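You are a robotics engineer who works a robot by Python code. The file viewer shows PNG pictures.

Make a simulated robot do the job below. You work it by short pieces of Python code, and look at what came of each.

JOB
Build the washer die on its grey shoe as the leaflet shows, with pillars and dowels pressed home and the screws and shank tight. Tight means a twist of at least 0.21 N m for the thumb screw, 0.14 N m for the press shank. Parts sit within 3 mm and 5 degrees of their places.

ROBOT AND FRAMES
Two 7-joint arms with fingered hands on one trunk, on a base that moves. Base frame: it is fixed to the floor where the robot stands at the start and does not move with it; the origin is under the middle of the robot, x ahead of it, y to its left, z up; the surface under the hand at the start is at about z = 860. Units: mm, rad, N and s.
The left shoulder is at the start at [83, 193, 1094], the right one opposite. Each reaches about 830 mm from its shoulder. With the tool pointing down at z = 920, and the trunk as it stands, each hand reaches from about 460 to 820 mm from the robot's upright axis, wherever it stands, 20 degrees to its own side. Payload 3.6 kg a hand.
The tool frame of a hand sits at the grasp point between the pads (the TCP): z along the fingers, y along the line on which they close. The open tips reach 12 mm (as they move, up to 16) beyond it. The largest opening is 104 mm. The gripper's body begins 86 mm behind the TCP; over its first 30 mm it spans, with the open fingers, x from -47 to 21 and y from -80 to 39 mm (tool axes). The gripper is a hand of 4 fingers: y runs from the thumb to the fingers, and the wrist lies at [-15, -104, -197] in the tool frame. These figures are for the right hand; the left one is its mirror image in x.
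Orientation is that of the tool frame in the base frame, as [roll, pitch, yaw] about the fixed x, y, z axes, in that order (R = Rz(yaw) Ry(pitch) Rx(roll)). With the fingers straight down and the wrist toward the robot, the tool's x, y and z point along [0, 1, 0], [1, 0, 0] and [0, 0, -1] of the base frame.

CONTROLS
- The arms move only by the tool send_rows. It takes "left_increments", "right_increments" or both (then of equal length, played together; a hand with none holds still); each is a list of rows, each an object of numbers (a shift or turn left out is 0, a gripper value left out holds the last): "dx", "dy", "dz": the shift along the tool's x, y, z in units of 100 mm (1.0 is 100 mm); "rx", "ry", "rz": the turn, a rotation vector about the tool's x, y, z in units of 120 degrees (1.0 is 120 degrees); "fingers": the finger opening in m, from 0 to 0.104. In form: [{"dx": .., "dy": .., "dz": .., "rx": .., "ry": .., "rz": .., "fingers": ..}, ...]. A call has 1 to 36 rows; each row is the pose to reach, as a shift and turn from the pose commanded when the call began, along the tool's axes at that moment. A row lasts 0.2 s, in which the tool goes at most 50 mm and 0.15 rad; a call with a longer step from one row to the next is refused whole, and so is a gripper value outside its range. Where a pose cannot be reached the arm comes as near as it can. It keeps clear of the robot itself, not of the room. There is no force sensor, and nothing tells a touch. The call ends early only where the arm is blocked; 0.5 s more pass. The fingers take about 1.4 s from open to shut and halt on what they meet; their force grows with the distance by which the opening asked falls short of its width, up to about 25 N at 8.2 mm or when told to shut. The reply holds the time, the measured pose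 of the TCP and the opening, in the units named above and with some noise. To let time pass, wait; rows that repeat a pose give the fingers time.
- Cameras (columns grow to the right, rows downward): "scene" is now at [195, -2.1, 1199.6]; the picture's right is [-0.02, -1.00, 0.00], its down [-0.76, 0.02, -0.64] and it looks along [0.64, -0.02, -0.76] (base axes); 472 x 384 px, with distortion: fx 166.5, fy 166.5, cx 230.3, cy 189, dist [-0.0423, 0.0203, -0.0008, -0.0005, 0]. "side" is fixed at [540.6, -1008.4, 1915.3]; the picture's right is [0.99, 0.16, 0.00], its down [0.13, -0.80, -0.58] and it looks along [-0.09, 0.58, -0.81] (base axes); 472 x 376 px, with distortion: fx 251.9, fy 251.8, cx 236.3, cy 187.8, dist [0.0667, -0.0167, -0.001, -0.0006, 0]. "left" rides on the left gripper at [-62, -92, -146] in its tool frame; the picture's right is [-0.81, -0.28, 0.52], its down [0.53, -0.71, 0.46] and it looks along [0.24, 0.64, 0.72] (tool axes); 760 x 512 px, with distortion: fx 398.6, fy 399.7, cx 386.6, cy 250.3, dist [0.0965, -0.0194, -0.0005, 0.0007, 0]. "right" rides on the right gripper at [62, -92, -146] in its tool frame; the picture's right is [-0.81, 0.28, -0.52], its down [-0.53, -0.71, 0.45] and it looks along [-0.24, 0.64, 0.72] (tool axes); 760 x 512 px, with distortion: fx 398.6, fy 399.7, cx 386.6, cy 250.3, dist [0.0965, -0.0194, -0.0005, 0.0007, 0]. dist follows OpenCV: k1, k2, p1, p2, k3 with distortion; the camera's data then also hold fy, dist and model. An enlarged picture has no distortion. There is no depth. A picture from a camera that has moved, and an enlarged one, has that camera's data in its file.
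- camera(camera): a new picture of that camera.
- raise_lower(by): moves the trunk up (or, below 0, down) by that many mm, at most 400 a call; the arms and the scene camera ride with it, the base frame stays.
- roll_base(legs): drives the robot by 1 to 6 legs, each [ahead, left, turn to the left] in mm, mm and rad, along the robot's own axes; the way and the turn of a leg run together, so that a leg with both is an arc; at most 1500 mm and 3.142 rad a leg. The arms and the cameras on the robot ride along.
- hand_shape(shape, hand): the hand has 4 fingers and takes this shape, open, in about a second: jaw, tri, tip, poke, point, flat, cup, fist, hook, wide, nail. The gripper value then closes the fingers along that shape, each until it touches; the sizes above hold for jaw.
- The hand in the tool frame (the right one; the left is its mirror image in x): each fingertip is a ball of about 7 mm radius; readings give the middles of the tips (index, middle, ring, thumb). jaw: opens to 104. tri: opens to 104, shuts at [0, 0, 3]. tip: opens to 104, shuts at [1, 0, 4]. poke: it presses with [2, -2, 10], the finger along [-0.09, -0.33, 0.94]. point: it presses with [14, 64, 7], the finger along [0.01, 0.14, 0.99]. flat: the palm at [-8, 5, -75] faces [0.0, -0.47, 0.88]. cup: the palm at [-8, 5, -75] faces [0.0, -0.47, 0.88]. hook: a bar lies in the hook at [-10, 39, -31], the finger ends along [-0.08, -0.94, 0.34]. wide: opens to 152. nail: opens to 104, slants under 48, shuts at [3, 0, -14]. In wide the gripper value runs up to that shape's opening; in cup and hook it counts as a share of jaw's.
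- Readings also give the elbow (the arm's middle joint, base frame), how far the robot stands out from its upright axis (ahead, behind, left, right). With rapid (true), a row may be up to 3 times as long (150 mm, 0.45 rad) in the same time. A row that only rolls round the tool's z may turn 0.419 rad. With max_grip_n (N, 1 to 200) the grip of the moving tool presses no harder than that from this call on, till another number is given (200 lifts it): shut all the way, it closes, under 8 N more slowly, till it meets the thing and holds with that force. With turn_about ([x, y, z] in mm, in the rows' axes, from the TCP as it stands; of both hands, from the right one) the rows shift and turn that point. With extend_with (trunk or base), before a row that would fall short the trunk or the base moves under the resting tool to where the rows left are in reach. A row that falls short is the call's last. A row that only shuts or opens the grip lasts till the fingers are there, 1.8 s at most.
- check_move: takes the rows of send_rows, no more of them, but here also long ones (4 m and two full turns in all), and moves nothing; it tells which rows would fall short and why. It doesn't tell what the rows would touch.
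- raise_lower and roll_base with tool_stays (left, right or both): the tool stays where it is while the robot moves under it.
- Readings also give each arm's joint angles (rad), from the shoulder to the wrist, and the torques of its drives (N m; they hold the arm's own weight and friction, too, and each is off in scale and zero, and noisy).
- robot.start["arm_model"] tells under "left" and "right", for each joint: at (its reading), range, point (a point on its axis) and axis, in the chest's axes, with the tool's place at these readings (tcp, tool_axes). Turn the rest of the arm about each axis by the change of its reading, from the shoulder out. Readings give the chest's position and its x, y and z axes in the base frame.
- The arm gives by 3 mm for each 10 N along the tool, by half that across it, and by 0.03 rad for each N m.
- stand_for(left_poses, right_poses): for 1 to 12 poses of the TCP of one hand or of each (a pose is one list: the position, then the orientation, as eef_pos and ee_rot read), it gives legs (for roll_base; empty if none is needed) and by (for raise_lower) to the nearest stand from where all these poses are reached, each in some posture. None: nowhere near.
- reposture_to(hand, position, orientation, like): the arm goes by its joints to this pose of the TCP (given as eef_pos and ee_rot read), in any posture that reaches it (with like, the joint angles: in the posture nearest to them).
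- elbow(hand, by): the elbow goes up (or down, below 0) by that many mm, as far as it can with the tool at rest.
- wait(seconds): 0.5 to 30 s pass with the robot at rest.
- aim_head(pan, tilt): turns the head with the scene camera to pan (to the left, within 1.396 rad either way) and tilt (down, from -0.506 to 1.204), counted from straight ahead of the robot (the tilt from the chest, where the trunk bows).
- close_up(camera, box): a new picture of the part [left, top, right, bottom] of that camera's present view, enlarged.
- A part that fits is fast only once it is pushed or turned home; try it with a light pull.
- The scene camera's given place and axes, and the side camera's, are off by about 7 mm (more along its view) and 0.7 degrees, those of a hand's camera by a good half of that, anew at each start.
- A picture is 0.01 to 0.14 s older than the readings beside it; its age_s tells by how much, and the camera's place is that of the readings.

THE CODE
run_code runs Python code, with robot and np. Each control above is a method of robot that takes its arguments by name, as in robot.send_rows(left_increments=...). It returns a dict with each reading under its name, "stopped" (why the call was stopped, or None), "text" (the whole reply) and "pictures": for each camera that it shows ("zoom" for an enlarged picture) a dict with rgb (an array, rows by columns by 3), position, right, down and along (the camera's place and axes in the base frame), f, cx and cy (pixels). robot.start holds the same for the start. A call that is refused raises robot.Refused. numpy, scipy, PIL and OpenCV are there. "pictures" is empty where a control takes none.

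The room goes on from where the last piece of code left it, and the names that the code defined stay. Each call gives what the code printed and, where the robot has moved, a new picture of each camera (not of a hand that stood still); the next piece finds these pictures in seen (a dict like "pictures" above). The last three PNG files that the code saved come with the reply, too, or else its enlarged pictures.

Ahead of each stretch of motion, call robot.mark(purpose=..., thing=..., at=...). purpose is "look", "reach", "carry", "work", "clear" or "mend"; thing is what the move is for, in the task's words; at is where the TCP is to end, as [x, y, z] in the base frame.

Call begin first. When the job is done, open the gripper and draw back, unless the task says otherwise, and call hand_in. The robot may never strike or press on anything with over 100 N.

Request:
begin()

```text
The code runs in /workdir/runs/start0.
t: 0.0
left_eef_pos: [543.3, 221.0, 1110.4]
left_ee_rot: [-3.141, 0.001, 1.571]
left_gripper_width: 103.5
left_shape: jaw
left_fingertips: [[-5.9, 57.6, 3.4], [11.7, 59.2, 3.6], [28.6, 59.8, -1.0], [-0.1, -58.9, 1.9]]
left_joint angles: [2.023, 0.728, -0.625, 1.806, 1.073, -2.011, 0.695]
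left_joint torques: [13.48, 0.48, 4.82, 0.4, -0.47, 0.56, -0.06]
left_elbow: [330.6, 387.3, 1088.5]
right_eef_pos: [480.3, -227.7, 1106.3]
right_ee_rot: [3.14, 0.0, 1.572]
right_gripper_width: 103.7
right_shape: jaw
right_fingertips: [[5.7, 57.6, 2.7], [-10.4, 58.9, 4.4], [-27.6, 59.4, -0.4], [0.1, -59.4, 1.5]]
right_joint angles: [2.049, 0.904, -0.654, 2.044, -1.855, 2.007, -2.271]
right_joint torques: [13.04, 0.68, 5.19, -0.56, -0.53, -0.5, 0.11]
right_elbow: [288.4, -427.6, 1094.5]
trunk travel left (down, up): [-325.0, 211.0]
robot x, y, heading: [-2.2, 0.6, -0.001]
stands out: [619.0, 279.0, 466.0, 505.0]
chest position: [64.8, 0.4, 1105.4]
chest axes: [[0.8388, 0.0, -0.5444], [0.0, 1.0, 0.0], [0.5444, 0.0, 0.8388]]
head pan, tilt: [-0.024, 0.871]
at 0 s; pictures: scene, right, left, side
```

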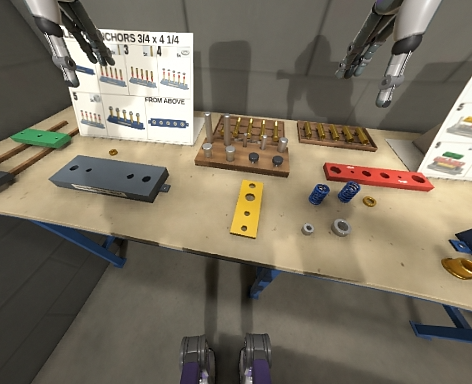

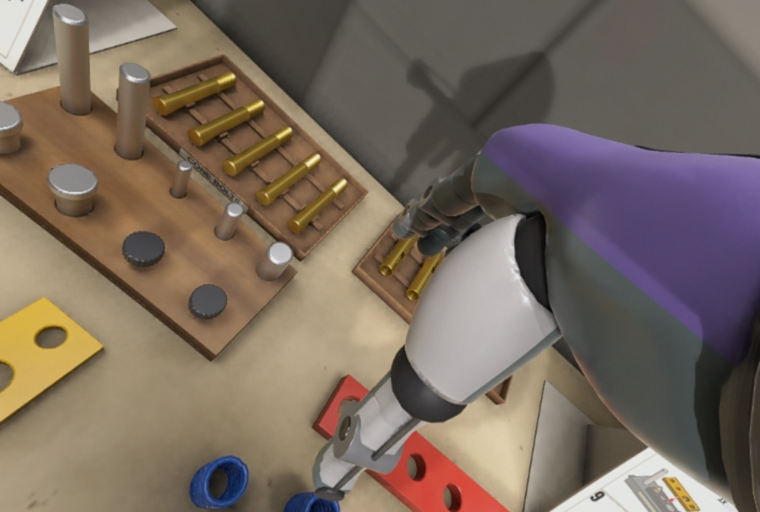

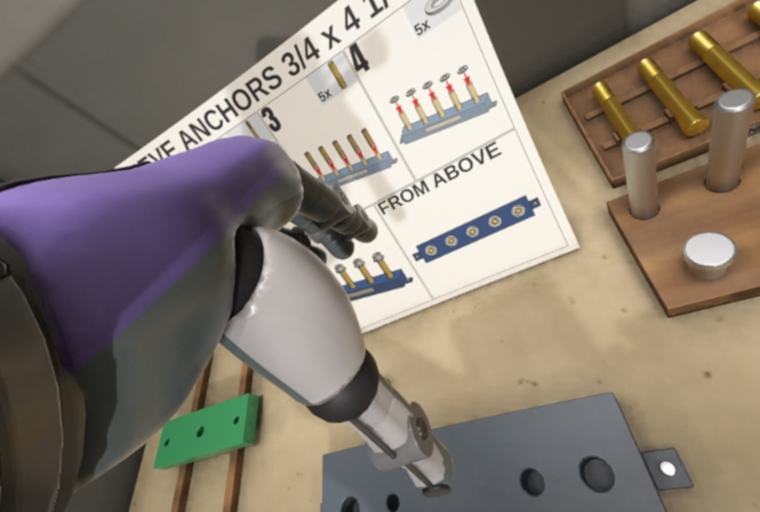

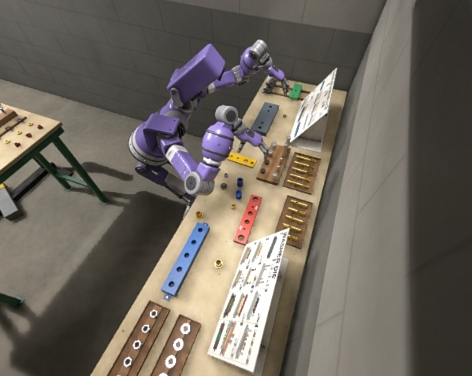

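```python
from PIL import Image
import cv2, json
print(robot.start.keys())
print(robot.start['arm_model'])
def save(p,name):
    Image.fromarray(p['rgb']).save(name)
r=robot.close_up(camera='side',box=[195,220,305,376]); save(r['pictures']['zoom'],'a.png')
print(r['text'])
print({k:v for k,v in r['pictures']['zoom'].items() if k!='rgb'}, r['pictures']['zoom']['rgb'].shape)
r=robot.close_up(camera='scene',box=[372,80,472,200]); save(r['pictures']['zoom'],'b.png')
r=robot.close_up(camera='side',box=[200,70,340,220]); save(r['pictures']['zoom'],'c.png')
```

```text
dict_keys(['stopped', 'text', 't', 'left_eef_pos', 'left_ee_rot', 'left_gripper_width', 'left_shape', 'left_fingertips', 'left_joint angles', 'left_joint torques', 'left_elbow', 'right_eef_pos', 'right_ee_rot', 'right_gripper_width', 'right_shape', 'right_fingertips', 'right_joint angles', 'right_joint torques', 'right_elbow', 'trunk travel left (down, up)', 'robot x, y, heading', 'stands out', 'chest position', 'chest axes', 'head pan, tilt', 'pictures', 'arm_model'])
{'left': {'at': [2.02319, 0.72693, -0.62448, 1.80624, 1.07268, -2.0101, 0.69551], 'range': [[-1.15192, 2.96706], [-0.40143, 2.56563], [-2.56563, 2.56563], [0.03491, 2.51327], [-2.86234, 2.86234], [-2.00713, 2.00713], [-3.00197, 3.00197]], 'point': [[20.0, 124.6, 0.0], [20.0, 192.6, 0.0], [82.9, 254.8, 30.6], [229.5, 387.2, 128.1], [233.7, 349.7, 217.1], [202.0, 236.1, 373.5], [253.7, 236.1, 354.6]], 'axis': [[0.0, -1.0, 0.0], [-0.437, 0.0, 0.8994], [-0.672, -0.6646, -0.3265], [0.7405, -0.6062, -0.2902], [0.1617, 0.5798, -0.7985], [-0.2192, -0.7679, -0.6019], [-0.9396, 0.0, 0.3423]], 'slides': [False, False, False, False, False, False, False], 'tcp': [397.0, 221.1, 264.9], 'tool_axes': [[-0.0001, 1.0, -0.0001], [0.8388, 0.0001, 0.5444], [0.5444, 0.0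, -0.8388]]}, 'right': {'at': [2.04902, 0.90356, -0.6552, 2.0443, -1.85581, 2.00626, -2.27067], 'range': [[-1.15192, 2.96706], [-0.40143, 2.56563], [-2.56563, 2.56563], [0.03491, 2.51327], [-2.86234, 2.86234], [-2.00713, 2.00713], [-3.00197, 3.00197]], 'point': [[20.0, -124.6, 0.0], [20.0, -192.6, 0.0], [71.4, -266.1, 26.7], [193.2, -426.7, 115.8], [190.0, -378.1, 199.3], [151.4, -242.3, 335.0], [203.1, -242.3, 316.2]], 'axis': [[0.0, -1.0, 0.0], [0.4603, 0.0, -0.8878], [0.5494, -0.7855, 0.2848], [-0.8334, -0.4907, 0.2542], [-0.1972, 0.6938, 0.6927], [-0.2611, 0.6439, -0.7192], [0.94, -0.0001, -0.3413]], 'slides': [False, False, False, False, False, False, False], 'tcp': [346.5, -227.3, 226.6], 'tool_axes': [[0.0, 1.0, -0.0004], [0.8382, 0.0002, 0.5453], [0.5453, -0.0003, -0.8382]]}}
2.49 times; it has an f, cx and cy of its own
{'position': array([  540.6, -1008.4,  1915.3]), 'right': array([0.987, 0.161, 0.   ]), 'down': array([ 0.1308, -0.8017, -0.5832]), 'along': array([-0.0939,  0.5756, -0.8123]), 'f': 627.7, 'cx': 202.0, 'cy': -80.1, 'age_s': 0.039} (376, 472, 3)
at 0 s; pictures: a.png, b.png, c.png
```

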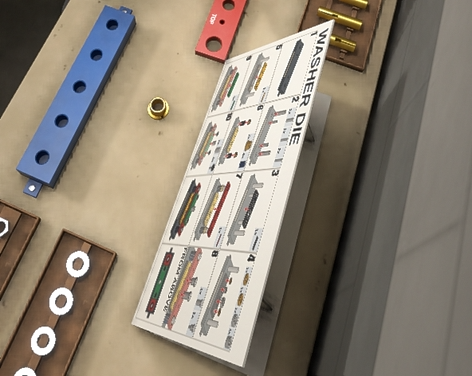

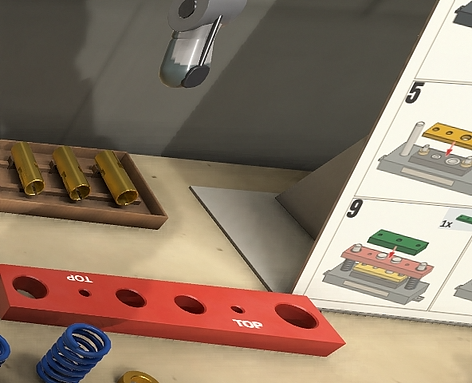

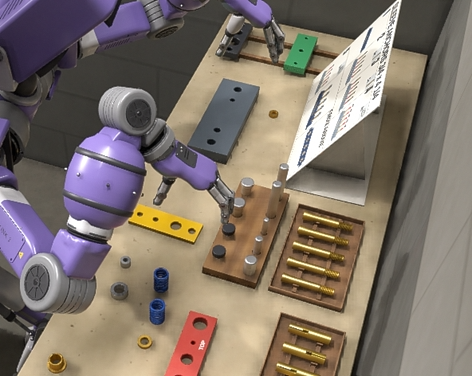

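```python
def ray(p,u,v):
    f=p['f']
    if 'dist' in p and p.get('dist') is not None and np.any(p['dist']):
        K=np.array([[p['f'],0,p['cx']],[0,p.get('fy',p['f']),p['cy']],[0,0,1]])
        x,y=cv2.undistortPoints(np.array([[[u,v]]],float),K,np.array(p['dist'],float))[0,0]
    else:
        x,y=(u-p['cx'])/f,(v-p['cy'])/f
    d=np.array(p['along'])+x*np.array(p['right'])+y*np.array(p['down'])
    return np.array(p['position'],float),d/np.linalg.norm(d)
def onz(p,u,v,z):
    o,d=ray(p,u,v); return o+d*(z-o[2])/d[2]
def proj(p,X):
    X=np.atleast_2d(np.array(X,float))-np.array(p['position'])
    c=np.stack([X@np.array(p['right']),X@np.array(p['down']),X@np.array(p['along'])],1)
    if 'dist' in p and p.get('dist') is not None and np.any(p['dist']):
        K=np.array([[p['f'],0,p['cx']],[0,p.get('fy',p['f']),p['cy']],[0,0,1]])
        return cv2.projectPoints(c.reshape(-1,1,3),np.zeros(3),np.zeros(3),K,np.array(p['dist'],float))[0][:,0]
    return np.stack([p['f']*c[:,0]/c[:,2]+p['cx'],p['f']*c[:,1]/c[:,2]+p['cy']],1)
def zoom(cam,box):
    return robot.close_up(camera=cam,box=[int(b) for b in box])['pictures']['zoom']
for k,p in robot.start['pictures'].items():
    print(k,{a:b for a,b in p.items() if a!='rgb'})
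z0=zoom('side',[195,220,305,376])
# corners in z0: TL(326,24), TR(249,366), BR(132,323), BL(229,52)
cs=[(328,22),(247,369),(131,324),(228,51)]
dirs=[ray(z0,*c)[1] for c in cs]
def nrm(p,d):
    return np.array([d@p['right']/(d@p['along']),d@p['down']/(d@p['along'])])
N=np.array([nrm(z0,d) for d in dirs],np.float32)
W,H=1800,1200
Hm=cv2.getPerspectiveTransform(np.array([[0,0],[W,0],[W,H],[0,H]],np.float32),N)
acc=np.zeros((H,W,3));wt=np.zeros((H,W,1))
for y in (222,262,302,313):
    z=zoom('side',[200+(8 if y<250 else 0),y,279+(12 if y<250 else 0),y+63])
    K=np.array([[z['f'],0,z['cx']],[0,z['f'],z['cy']],[0,0,1]])
    M=K@Hm
    im=cv2.warpPerspective(z['rgb'],M,(W,H),flags=cv2.INTER_CUBIC|cv2.WARP_INVERSE_MAP)
    m=cv2.warpPerspective(np.ones(z['rgb'].shape[:2],np.float32),M,(W,H),flags=cv2.INTER_NEAREST|cv2.WARP_INVERSE_MAP)[...,None]
    acc+=im*m;wt+=m
Image.fromarray((acc/np.maximum(wt,1)).astype(np.uint8)).save('a.png')
```

```text
scene {'position': array([ 195. ,   -2.1, 1199.6]), 'right': array([-0.0246, -0.9997,  0.    ]), 'down': array([-0.7643,  0.0188, -0.6446]), 'along': array([ 0.6444, -0.0159, -0.7645]), 'f': 166.5, 'cx': 230.3, 'cy': 189.0, 'fy': 166.5, 'dist': array([-0.0423,  0.0203, -0.0008, -0.0005,  0.    ]), 'model': 'radial', 'age_s': 0.052}
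right {'position': array([ 387.9, -166.5, 1253.1]), 'right': array([ 0.2739, -0.8096,  0.5192]), 'down': array([-0.7132, -0.5331, -0.4552]), 'along': array([ 0.6453, -0.2456, -0.7234]), 'f': 398.6, 'cx': 386.6, 'cy': 250.3, 'fy': 399.7, 'dist': array([ 0.0965, -0.0194, -0.0005,  0.0007,  0.    ]), 'model': 'radial', 'age_s': 0.04}
left {'position': array([ 451.2,  159. , 1255.1]), 'right': array([-0.2754, -0.8098, -0.518 ]), 'down': array([-0.7132,  0.5334, -0.4547]), 'along': array([ 0.6445,  0.2442, -0.7245]), 'f': 398.6, 'cx': 386.6, 'cy': 250.3, 'fy': 399.7, 'dist': array([ 0.0965, -0.0194, -0.0005,  0.0007,  0.    ]), 'model': 'radial', 'age_s': 0.052}
side {'position': array([  540.6, -1008.4,  1915.3]), 'right': array([0.987, 0.161, 0.   ]), 'down': array([ 0.1308, -0.8017, -0.5832]), 'along': array([-0.0939,  0.5756, -0.8123]), 'f': 251.9, 'cx': 236.3, 'cy': 187.8, 'fy': 251.8, 'dist': array([ 0.0667, -0.0167, -0.001 , -0.0006,  0.    ]), 'model': 'radial', 'age_s': 0.039}
at 0 s; pictures: a.png
```

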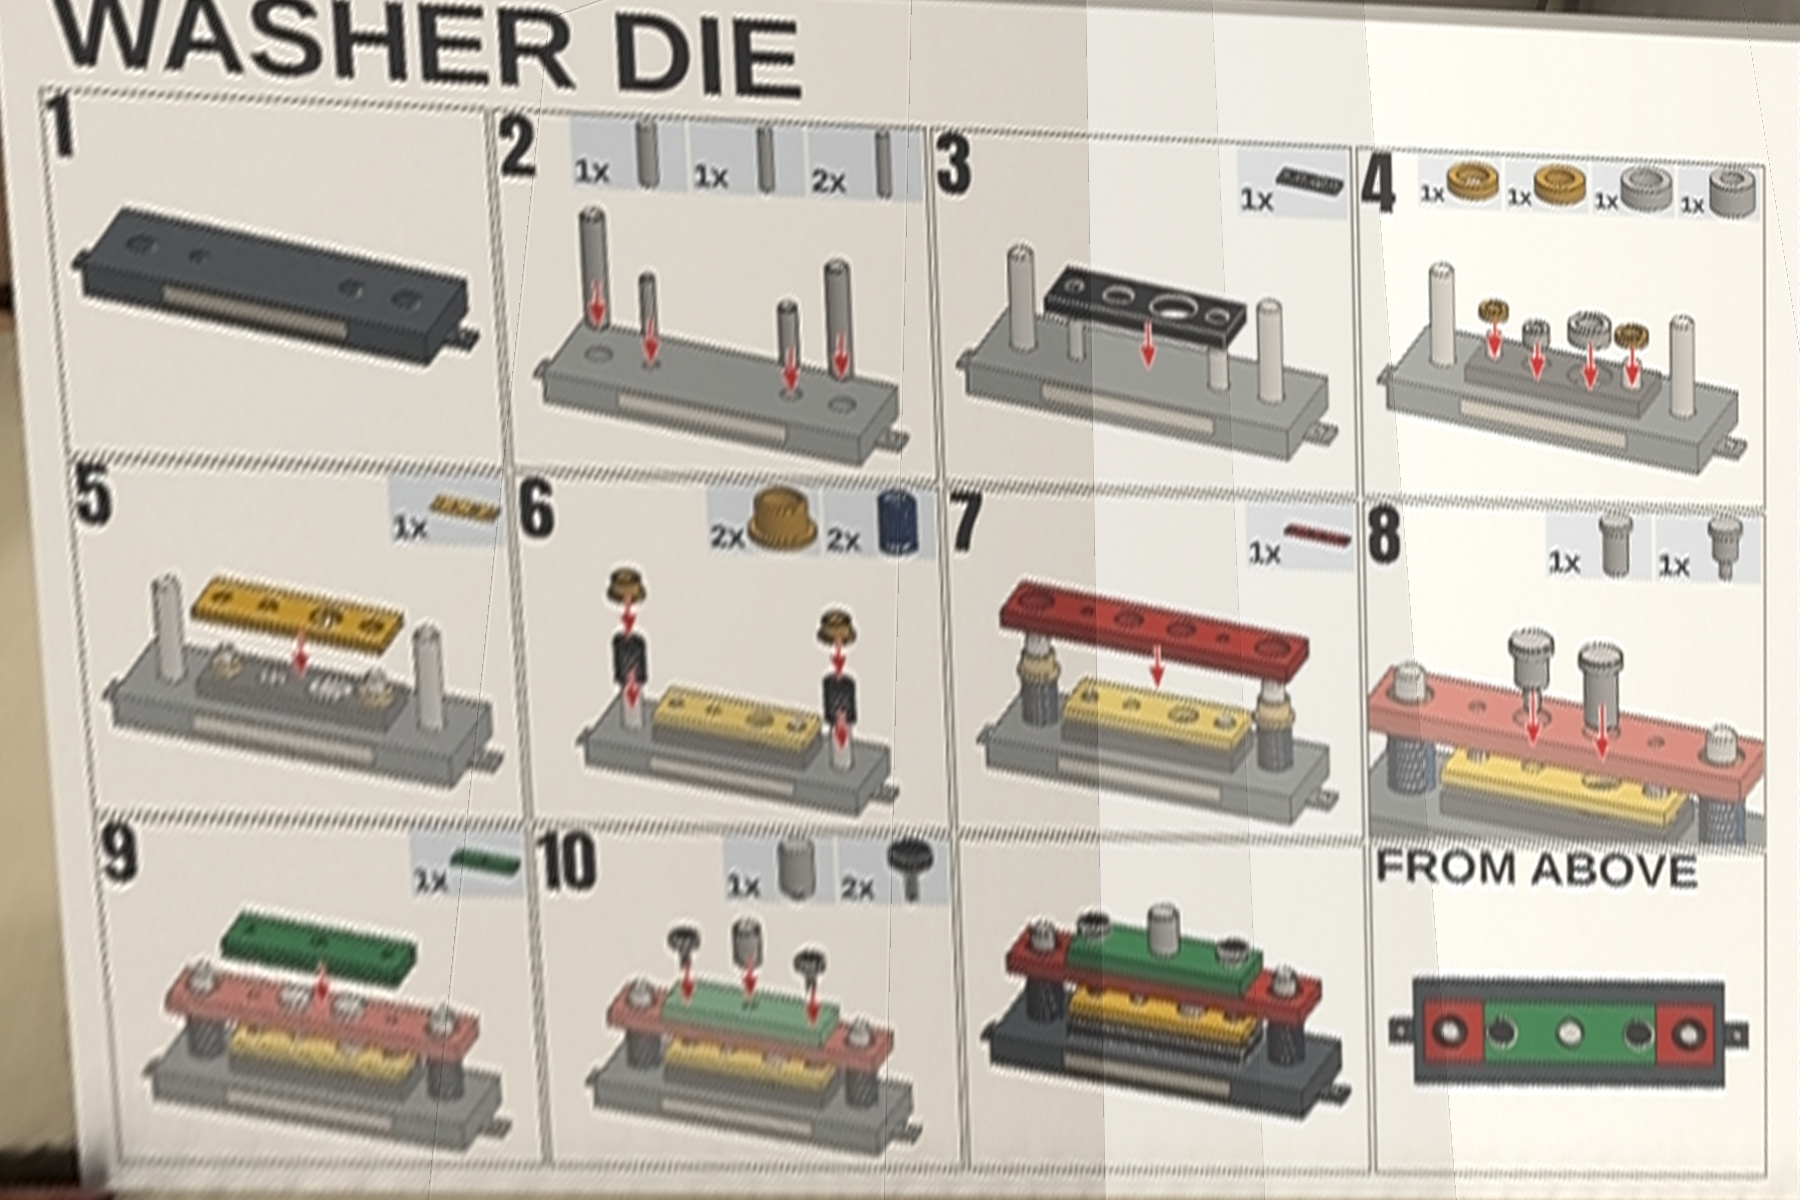

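```python
def mosaic(cam,box,scale=6,name=None):
    # stitched undistorted view at 'scale' x, as a virtual pinhole picture
    base=robot.camera(camera=cam)['pictures'][cam]
    Hh,Ww=base['rgb'].shape[:2]
    bw,bh=Ww/scale,Hh/scale
    l,t,r,b=box
    nx=max(1,int(np.ceil((r-l-bw)/(bw*0.8)))+1); ny=max(1,int(np.ceil((b-t-bh)/(bh*0.8)))+1)
    xs=np.linspace(l,max(l,r-bw),nx); ys=np.linspace(t,max(t,b-bh),ny)
    zs=[zoom(cam,[x,y,min(Ww,x+bw+0.5),min(Hh,y+bh+0.5)]) for y in ys for x in xs]
    f=base['f']*scale
    lo=np.min([[-z['cx']/z['f'],-z['cy']/z['f']] for z in zs],0)
    hi=np.max([[(z['rgb'].shape[1]-z['cx'])/z['f'],(z['rgb'].shape[0]-z['cy'])/z['f']] for z in zs],0)
    cx,cy=-lo*f; Wd,Hd=((hi-lo)*f).astype(int)
    acc=np.zeros((Hd,Wd,3));wt=np.zeros((Hd,Wd,1))
    for z in zs:
        s=z['f']/f
        M=np.array([[s,0,z['cx']-s*cx],[0,s,z['cy']-s*cy]])
        h,w=z['rgb'].shape[:2]
        ww=np.minimum.outer(np.minimum(np.arange(h),np.arange(h)[::-1]),np.minimum(np.arange(w),np.arange(w)[::-1])).astype(np.float32)
        im=cv2.warpAffine(z['rgb'],M,(Wd,Hd),flags=cv2.INTER_CUBIC|cv2.WARP_INVERSE_MAP)
        m=cv2.warpAffine(ww,M,(Wd,Hd),flags=cv2.INTER_LINEAR|cv2.WARP_INVERSE_MAP)[...,None]
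        acc+=im*m;wt+=m
    p={k:np.mean([z[k] for z in zs],0) for k in('position','right','down','along')}
    p.update(f=f,cx=cx,cy=cy,rgb=(acc/np.maximum(wt,1e-6)).astype(np.uint8))
    if name: save(p,name)
    return p
S1=mosaic('scene',[0,110,200,230],6,'a.png')
S2=mosaic('scene',[185,100,330,250],6,'b.png')
S3=mosaic('scene',[290,140,472,300],6,'c.png')
print(S1['rgb'].shape,S2['rgb'].shape,S3['rgb'].shape)
```

```text
(740, 1217, 3) (918, 885, 3) (985, 1108, 3)
at 0 s; pictures: a.png, b.png, c.png
```

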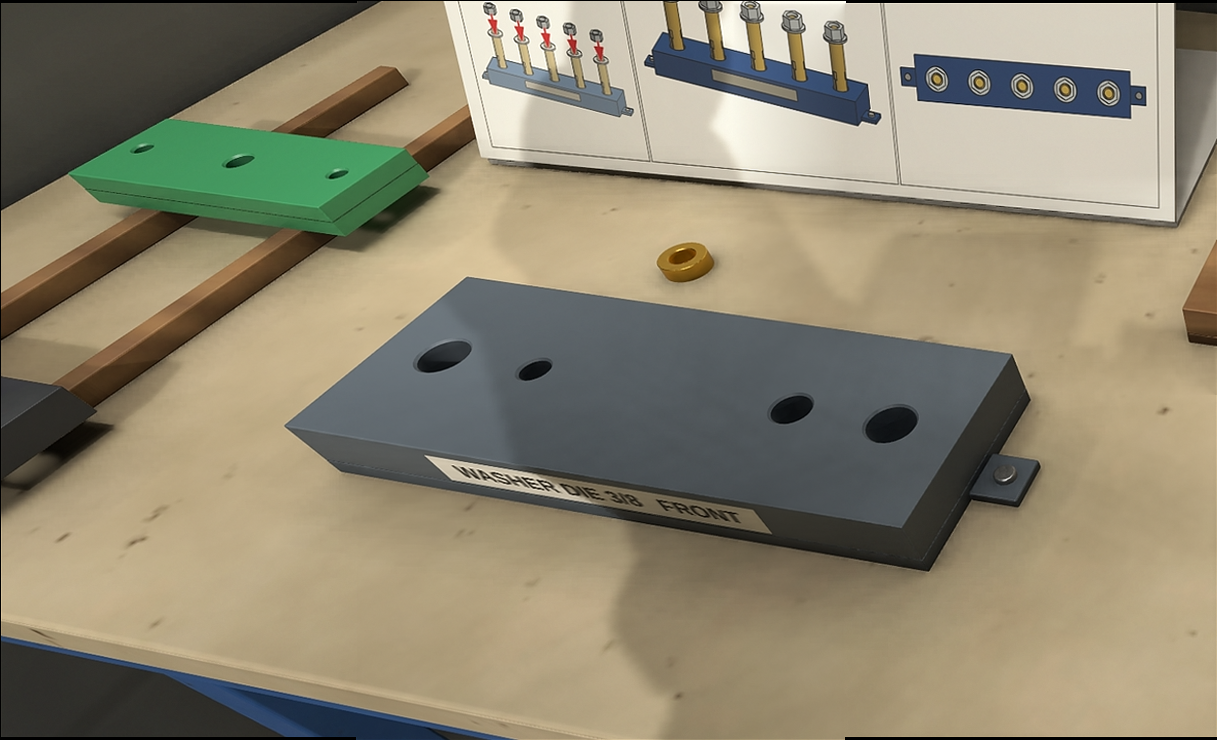

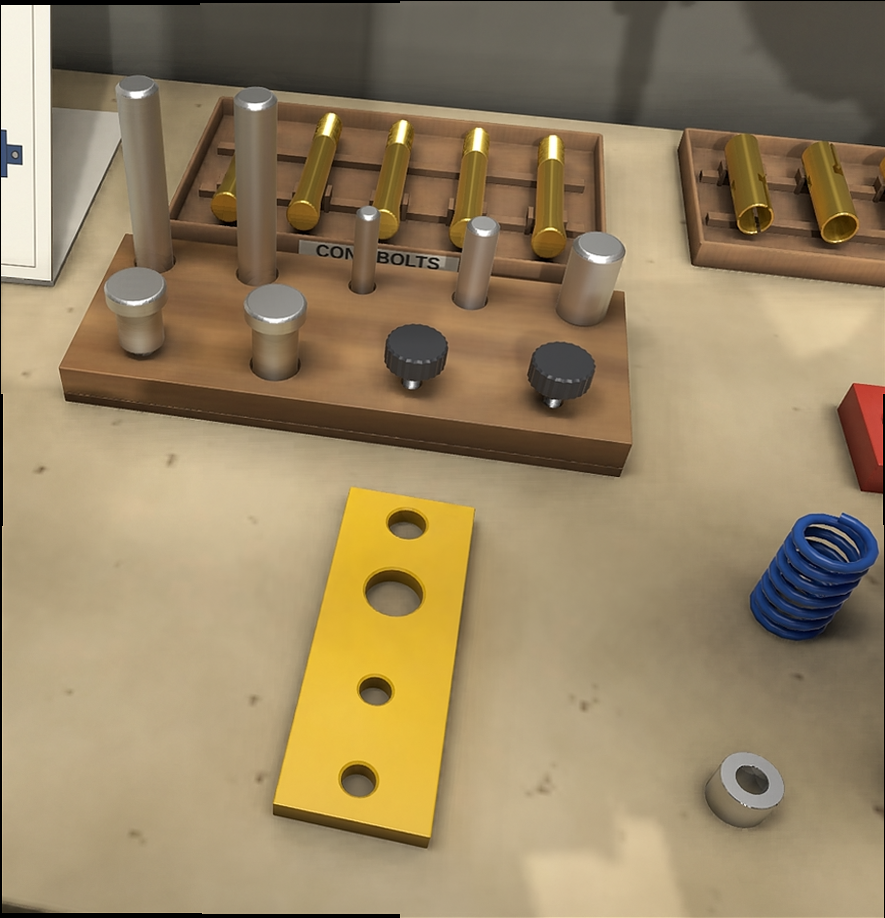

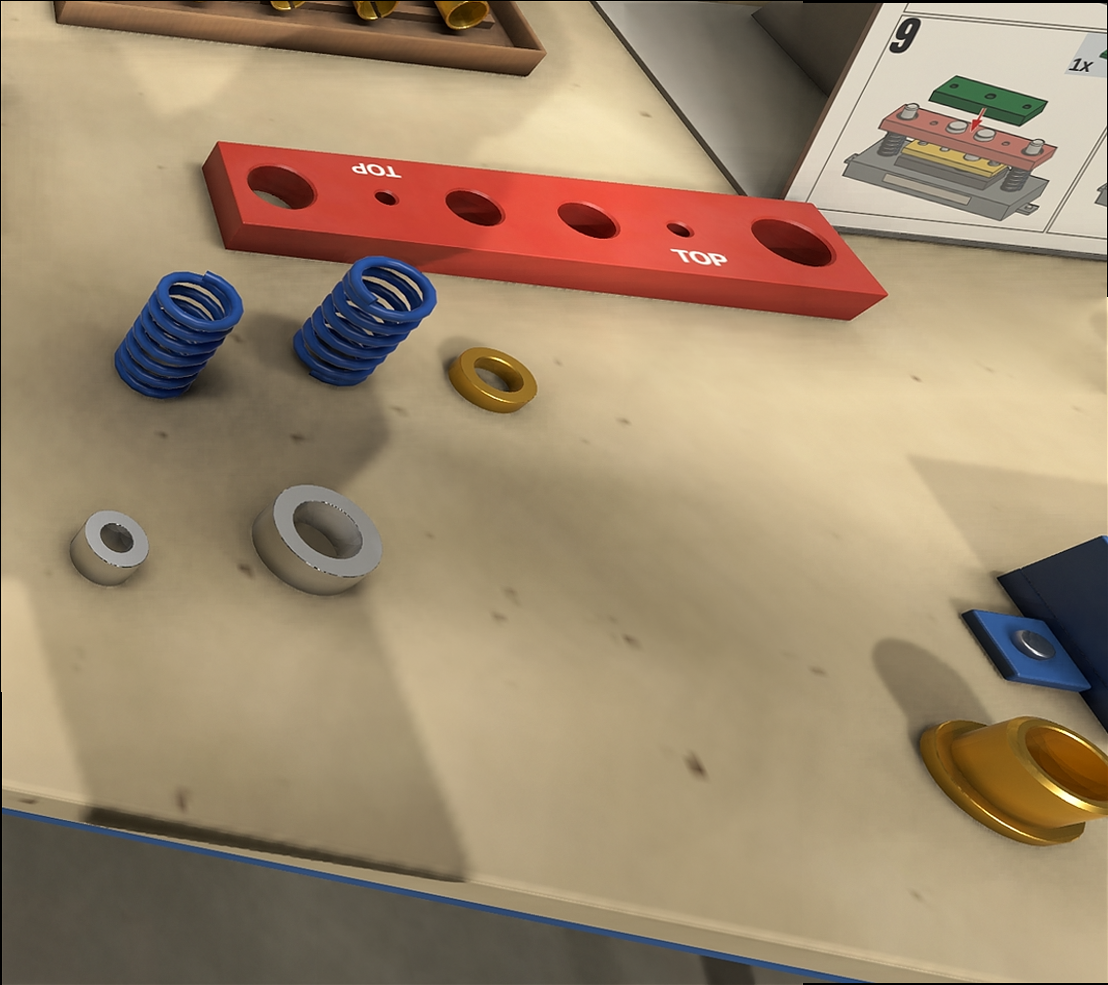

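```python
D1=mosaic('side',[235,68,330,160],6,'a.png')
D2=mosaic('side',[190,135,320,275],6,'b.png')
R0=mosaic('right',[0,0,380,512],3,'c.png')
L0=mosaic('left',[140,60,760,512],3,'d.png')
save(D1,'a.png');save(D2,'b.png');save(R0,'c.png')
```

```text
at 0 s; pictures: a.png, b.png, c.png
```

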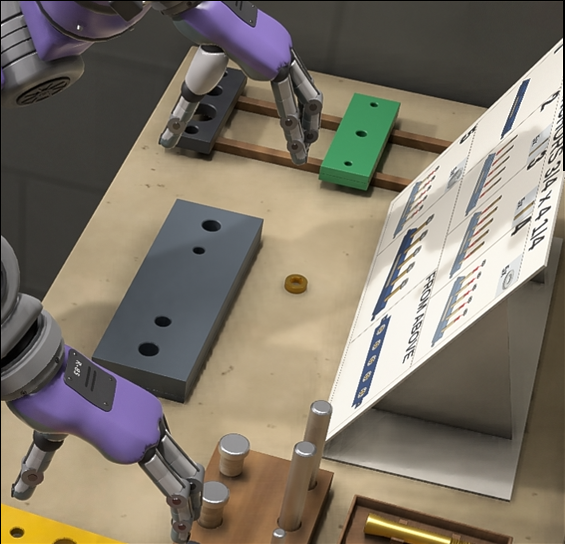

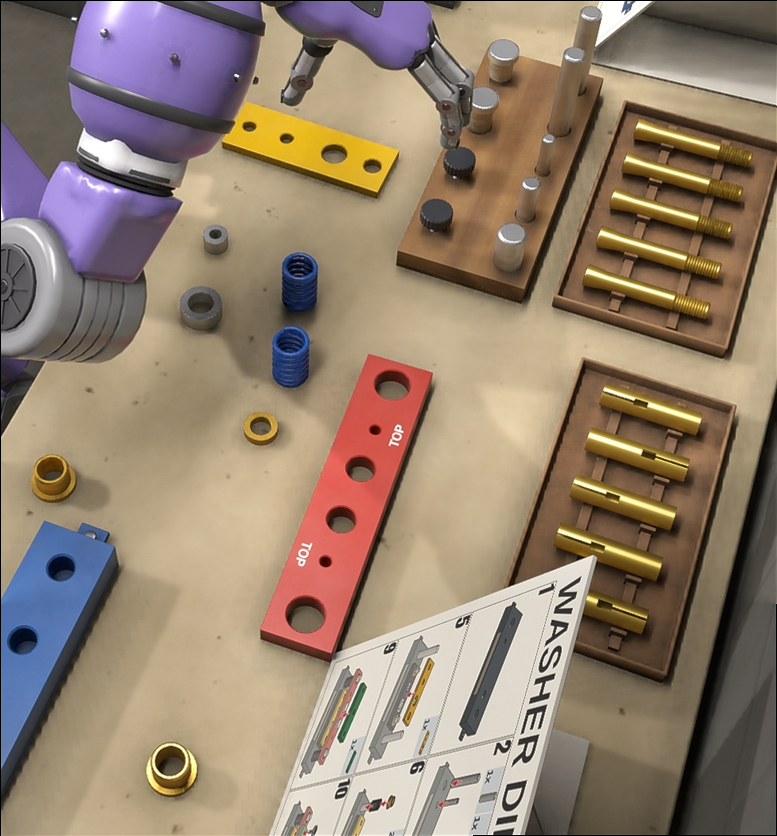

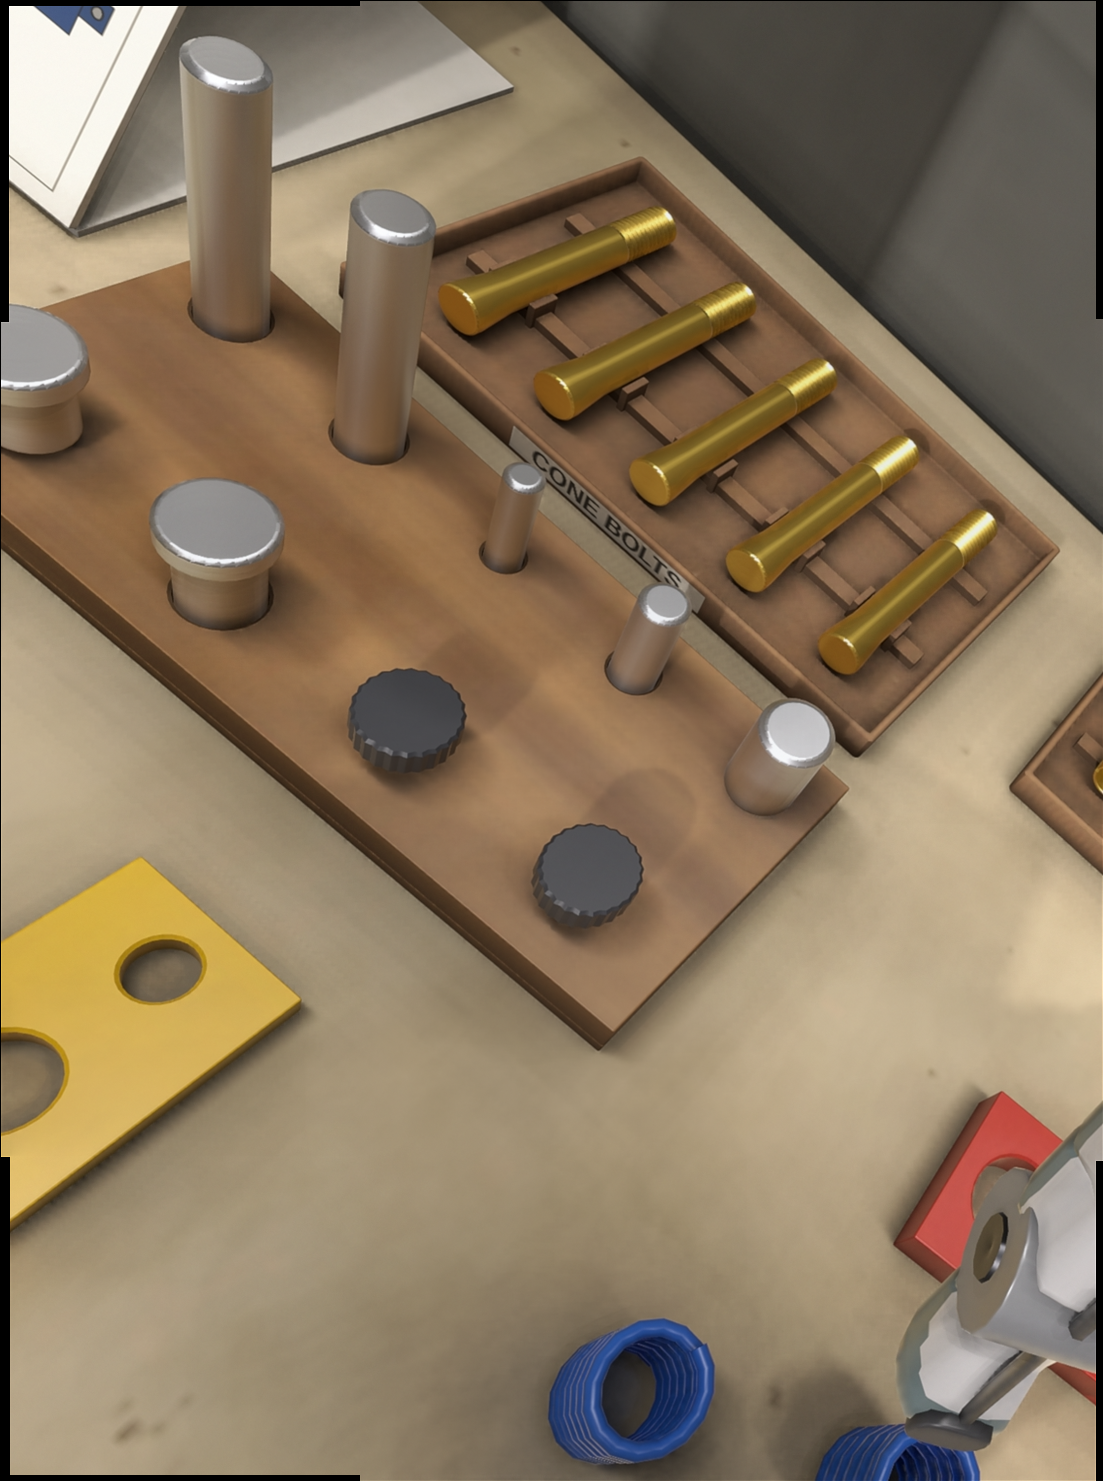

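View /workdir/runs/start0/d.png

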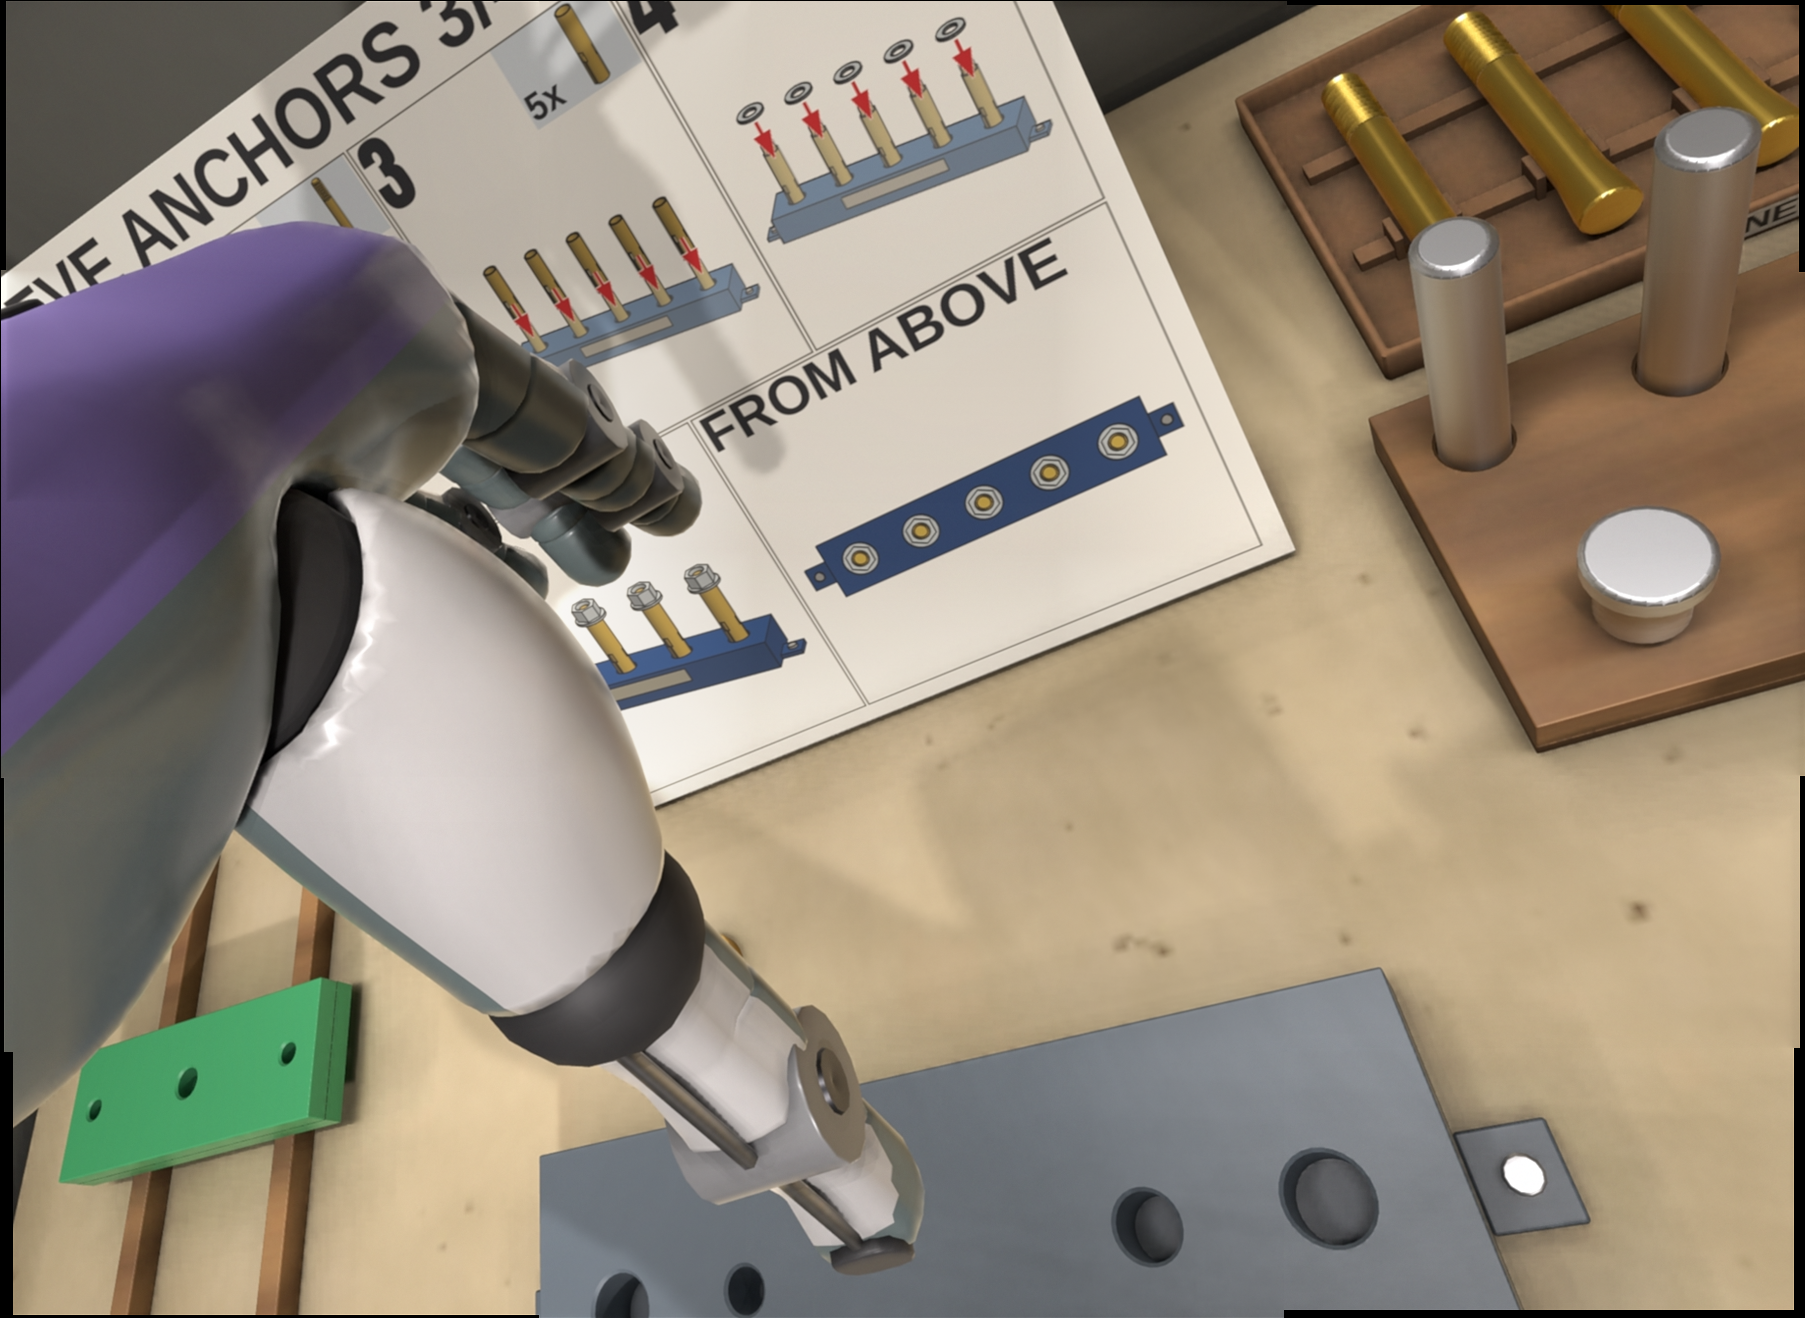

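```python
robot.mark(purpose='look',thing='washer die leaflet and the bushes',at=[480,-228,1106])
r=robot.aim_head(pan=-1.0,tilt=0.2+0.871-0.45)
print(r['text'])
```

```text
t: 1.6
left_eef_pos: [543.3, 221.0, 1110.4]
left_ee_rot: [-3.141, 0.001, 1.571]
left_gripper_width: 103.5
left_shape: jaw
left_fingertips: [[-5.9, 57.6, 3.4], [11.7, 59.2, 3.6], [28.6, 59.8, -1.0], [-0.1, -58.9, 1.9]]
left_joint angles: [2.023, 0.728, -0.625, 1.806, 1.073, -2.011, 0.695]
left_joint torques: [13.96, 0.67, 4.86, 0.37, -0.47, 0.65, -0.1]
left_elbow: [330.6, 387.3, 1088.5]
right_eef_pos: [480.3, -227.7, 1106.3]
right_ee_rot: [3.14, 0.0, 1.572]
right_gripper_width: 103.7
right_shape: jaw
right_fingertips: [[5.7, 57.6, 2.7], [-10.4, 58.9, 4.4], [-27.6, 59.4, -0.4], [0.1, -59.4, 1.5]]
right_joint angles: [2.049, 0.904, -0.654, 2.044, -1.855, 2.005, -2.271]
right_joint torques: [13.08, 0.83, 4.88, -0.99, -0.54, -0.53, 0.13]
right_elbow: [288.4, -427.6, 1094.5]
trunk travel left (down, up): [-325.0, 211.0]
robot x, y, heading: [-2.2, 0.6, -0.001]
stands out: [619.0, 279.0, 466.0, 505.0]
chest position: [64.7, 0.4, 1105.4]
chest axes: [[0.8388, 0.0, -0.5444], [0.0, 1.0, 0.0], [0.5444, 0.0, 0.8388]]
head pan, tilt: [-0.998, 0.621]
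at 2 s; pictures: scene, side
```

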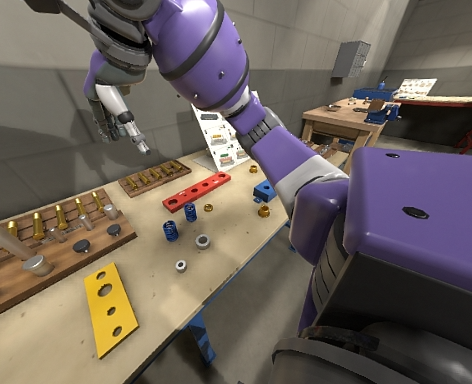

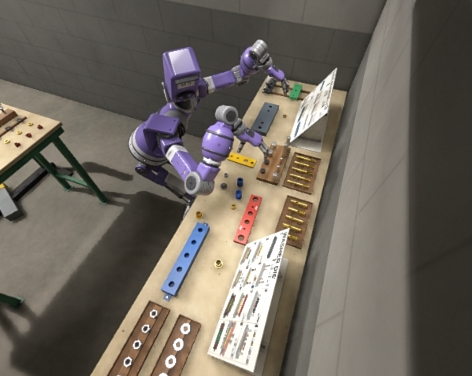

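```python
S4=mosaic('scene',[185,100,280,225],6,'a.png')
S5=mosaic('scene',[0,180,230,365],6,'b.png')
print({k:v for k,v in S4.items() if k!='rgb'})
# better rectification of leaflet from side, averaged
acc=np.zeros((H,W,3));wt=np.zeros((H,W,1))
rng=np.random.default_rng(0)
for rep in range(6):
  for y in (222,245,270,292,310):
    x=200+(10 if y<250 else 0)+rng.integers(-3,4); y=y+rng.integers(-3,3)
    z=zoom('side',[x,y,x+79,y+63])
    K=np.array([[z['f'],0,z['cx']],[0,z['f'],z['cy']],[0,0,1]])
    M=K@Hm
    im=cv2.warpPerspective(z['rgb'],M,(W,H),flags=cv2.INTER_CUBIC|cv2.WARP_INVERSE_MAP)
    m=cv2.warpPerspective(np.ones(z['rgb'].shape[:2],np.float32),M,(W,H),flags=cv2.INTER_NEAREST|cv2.WARP_INVERSE_MAP)[...,None]
    acc+=im*m;wt+=m
LF=(acc/np.maximum(wt,1)).astype(np.uint8)
Image.fromarray(LF).save('c.png')
save(S4,'a.png');save(S5,'b.png')
```

```text
{'position': array([ 163.7,  -79.4, 1221.6]), 'right': array([-0.8409, -0.5412,  0.    ]), 'down': array([-0.3154,  0.4901, -0.8126]), 'along': array([ 0.4398, -0.6833, -0.5828]), 'f': 999.0, 'cx': np.float64(277.1008835011301), 'cy': np.float64(540.6485077677842)}
at 2 s; pictures: c.png, a.png, b.png
```

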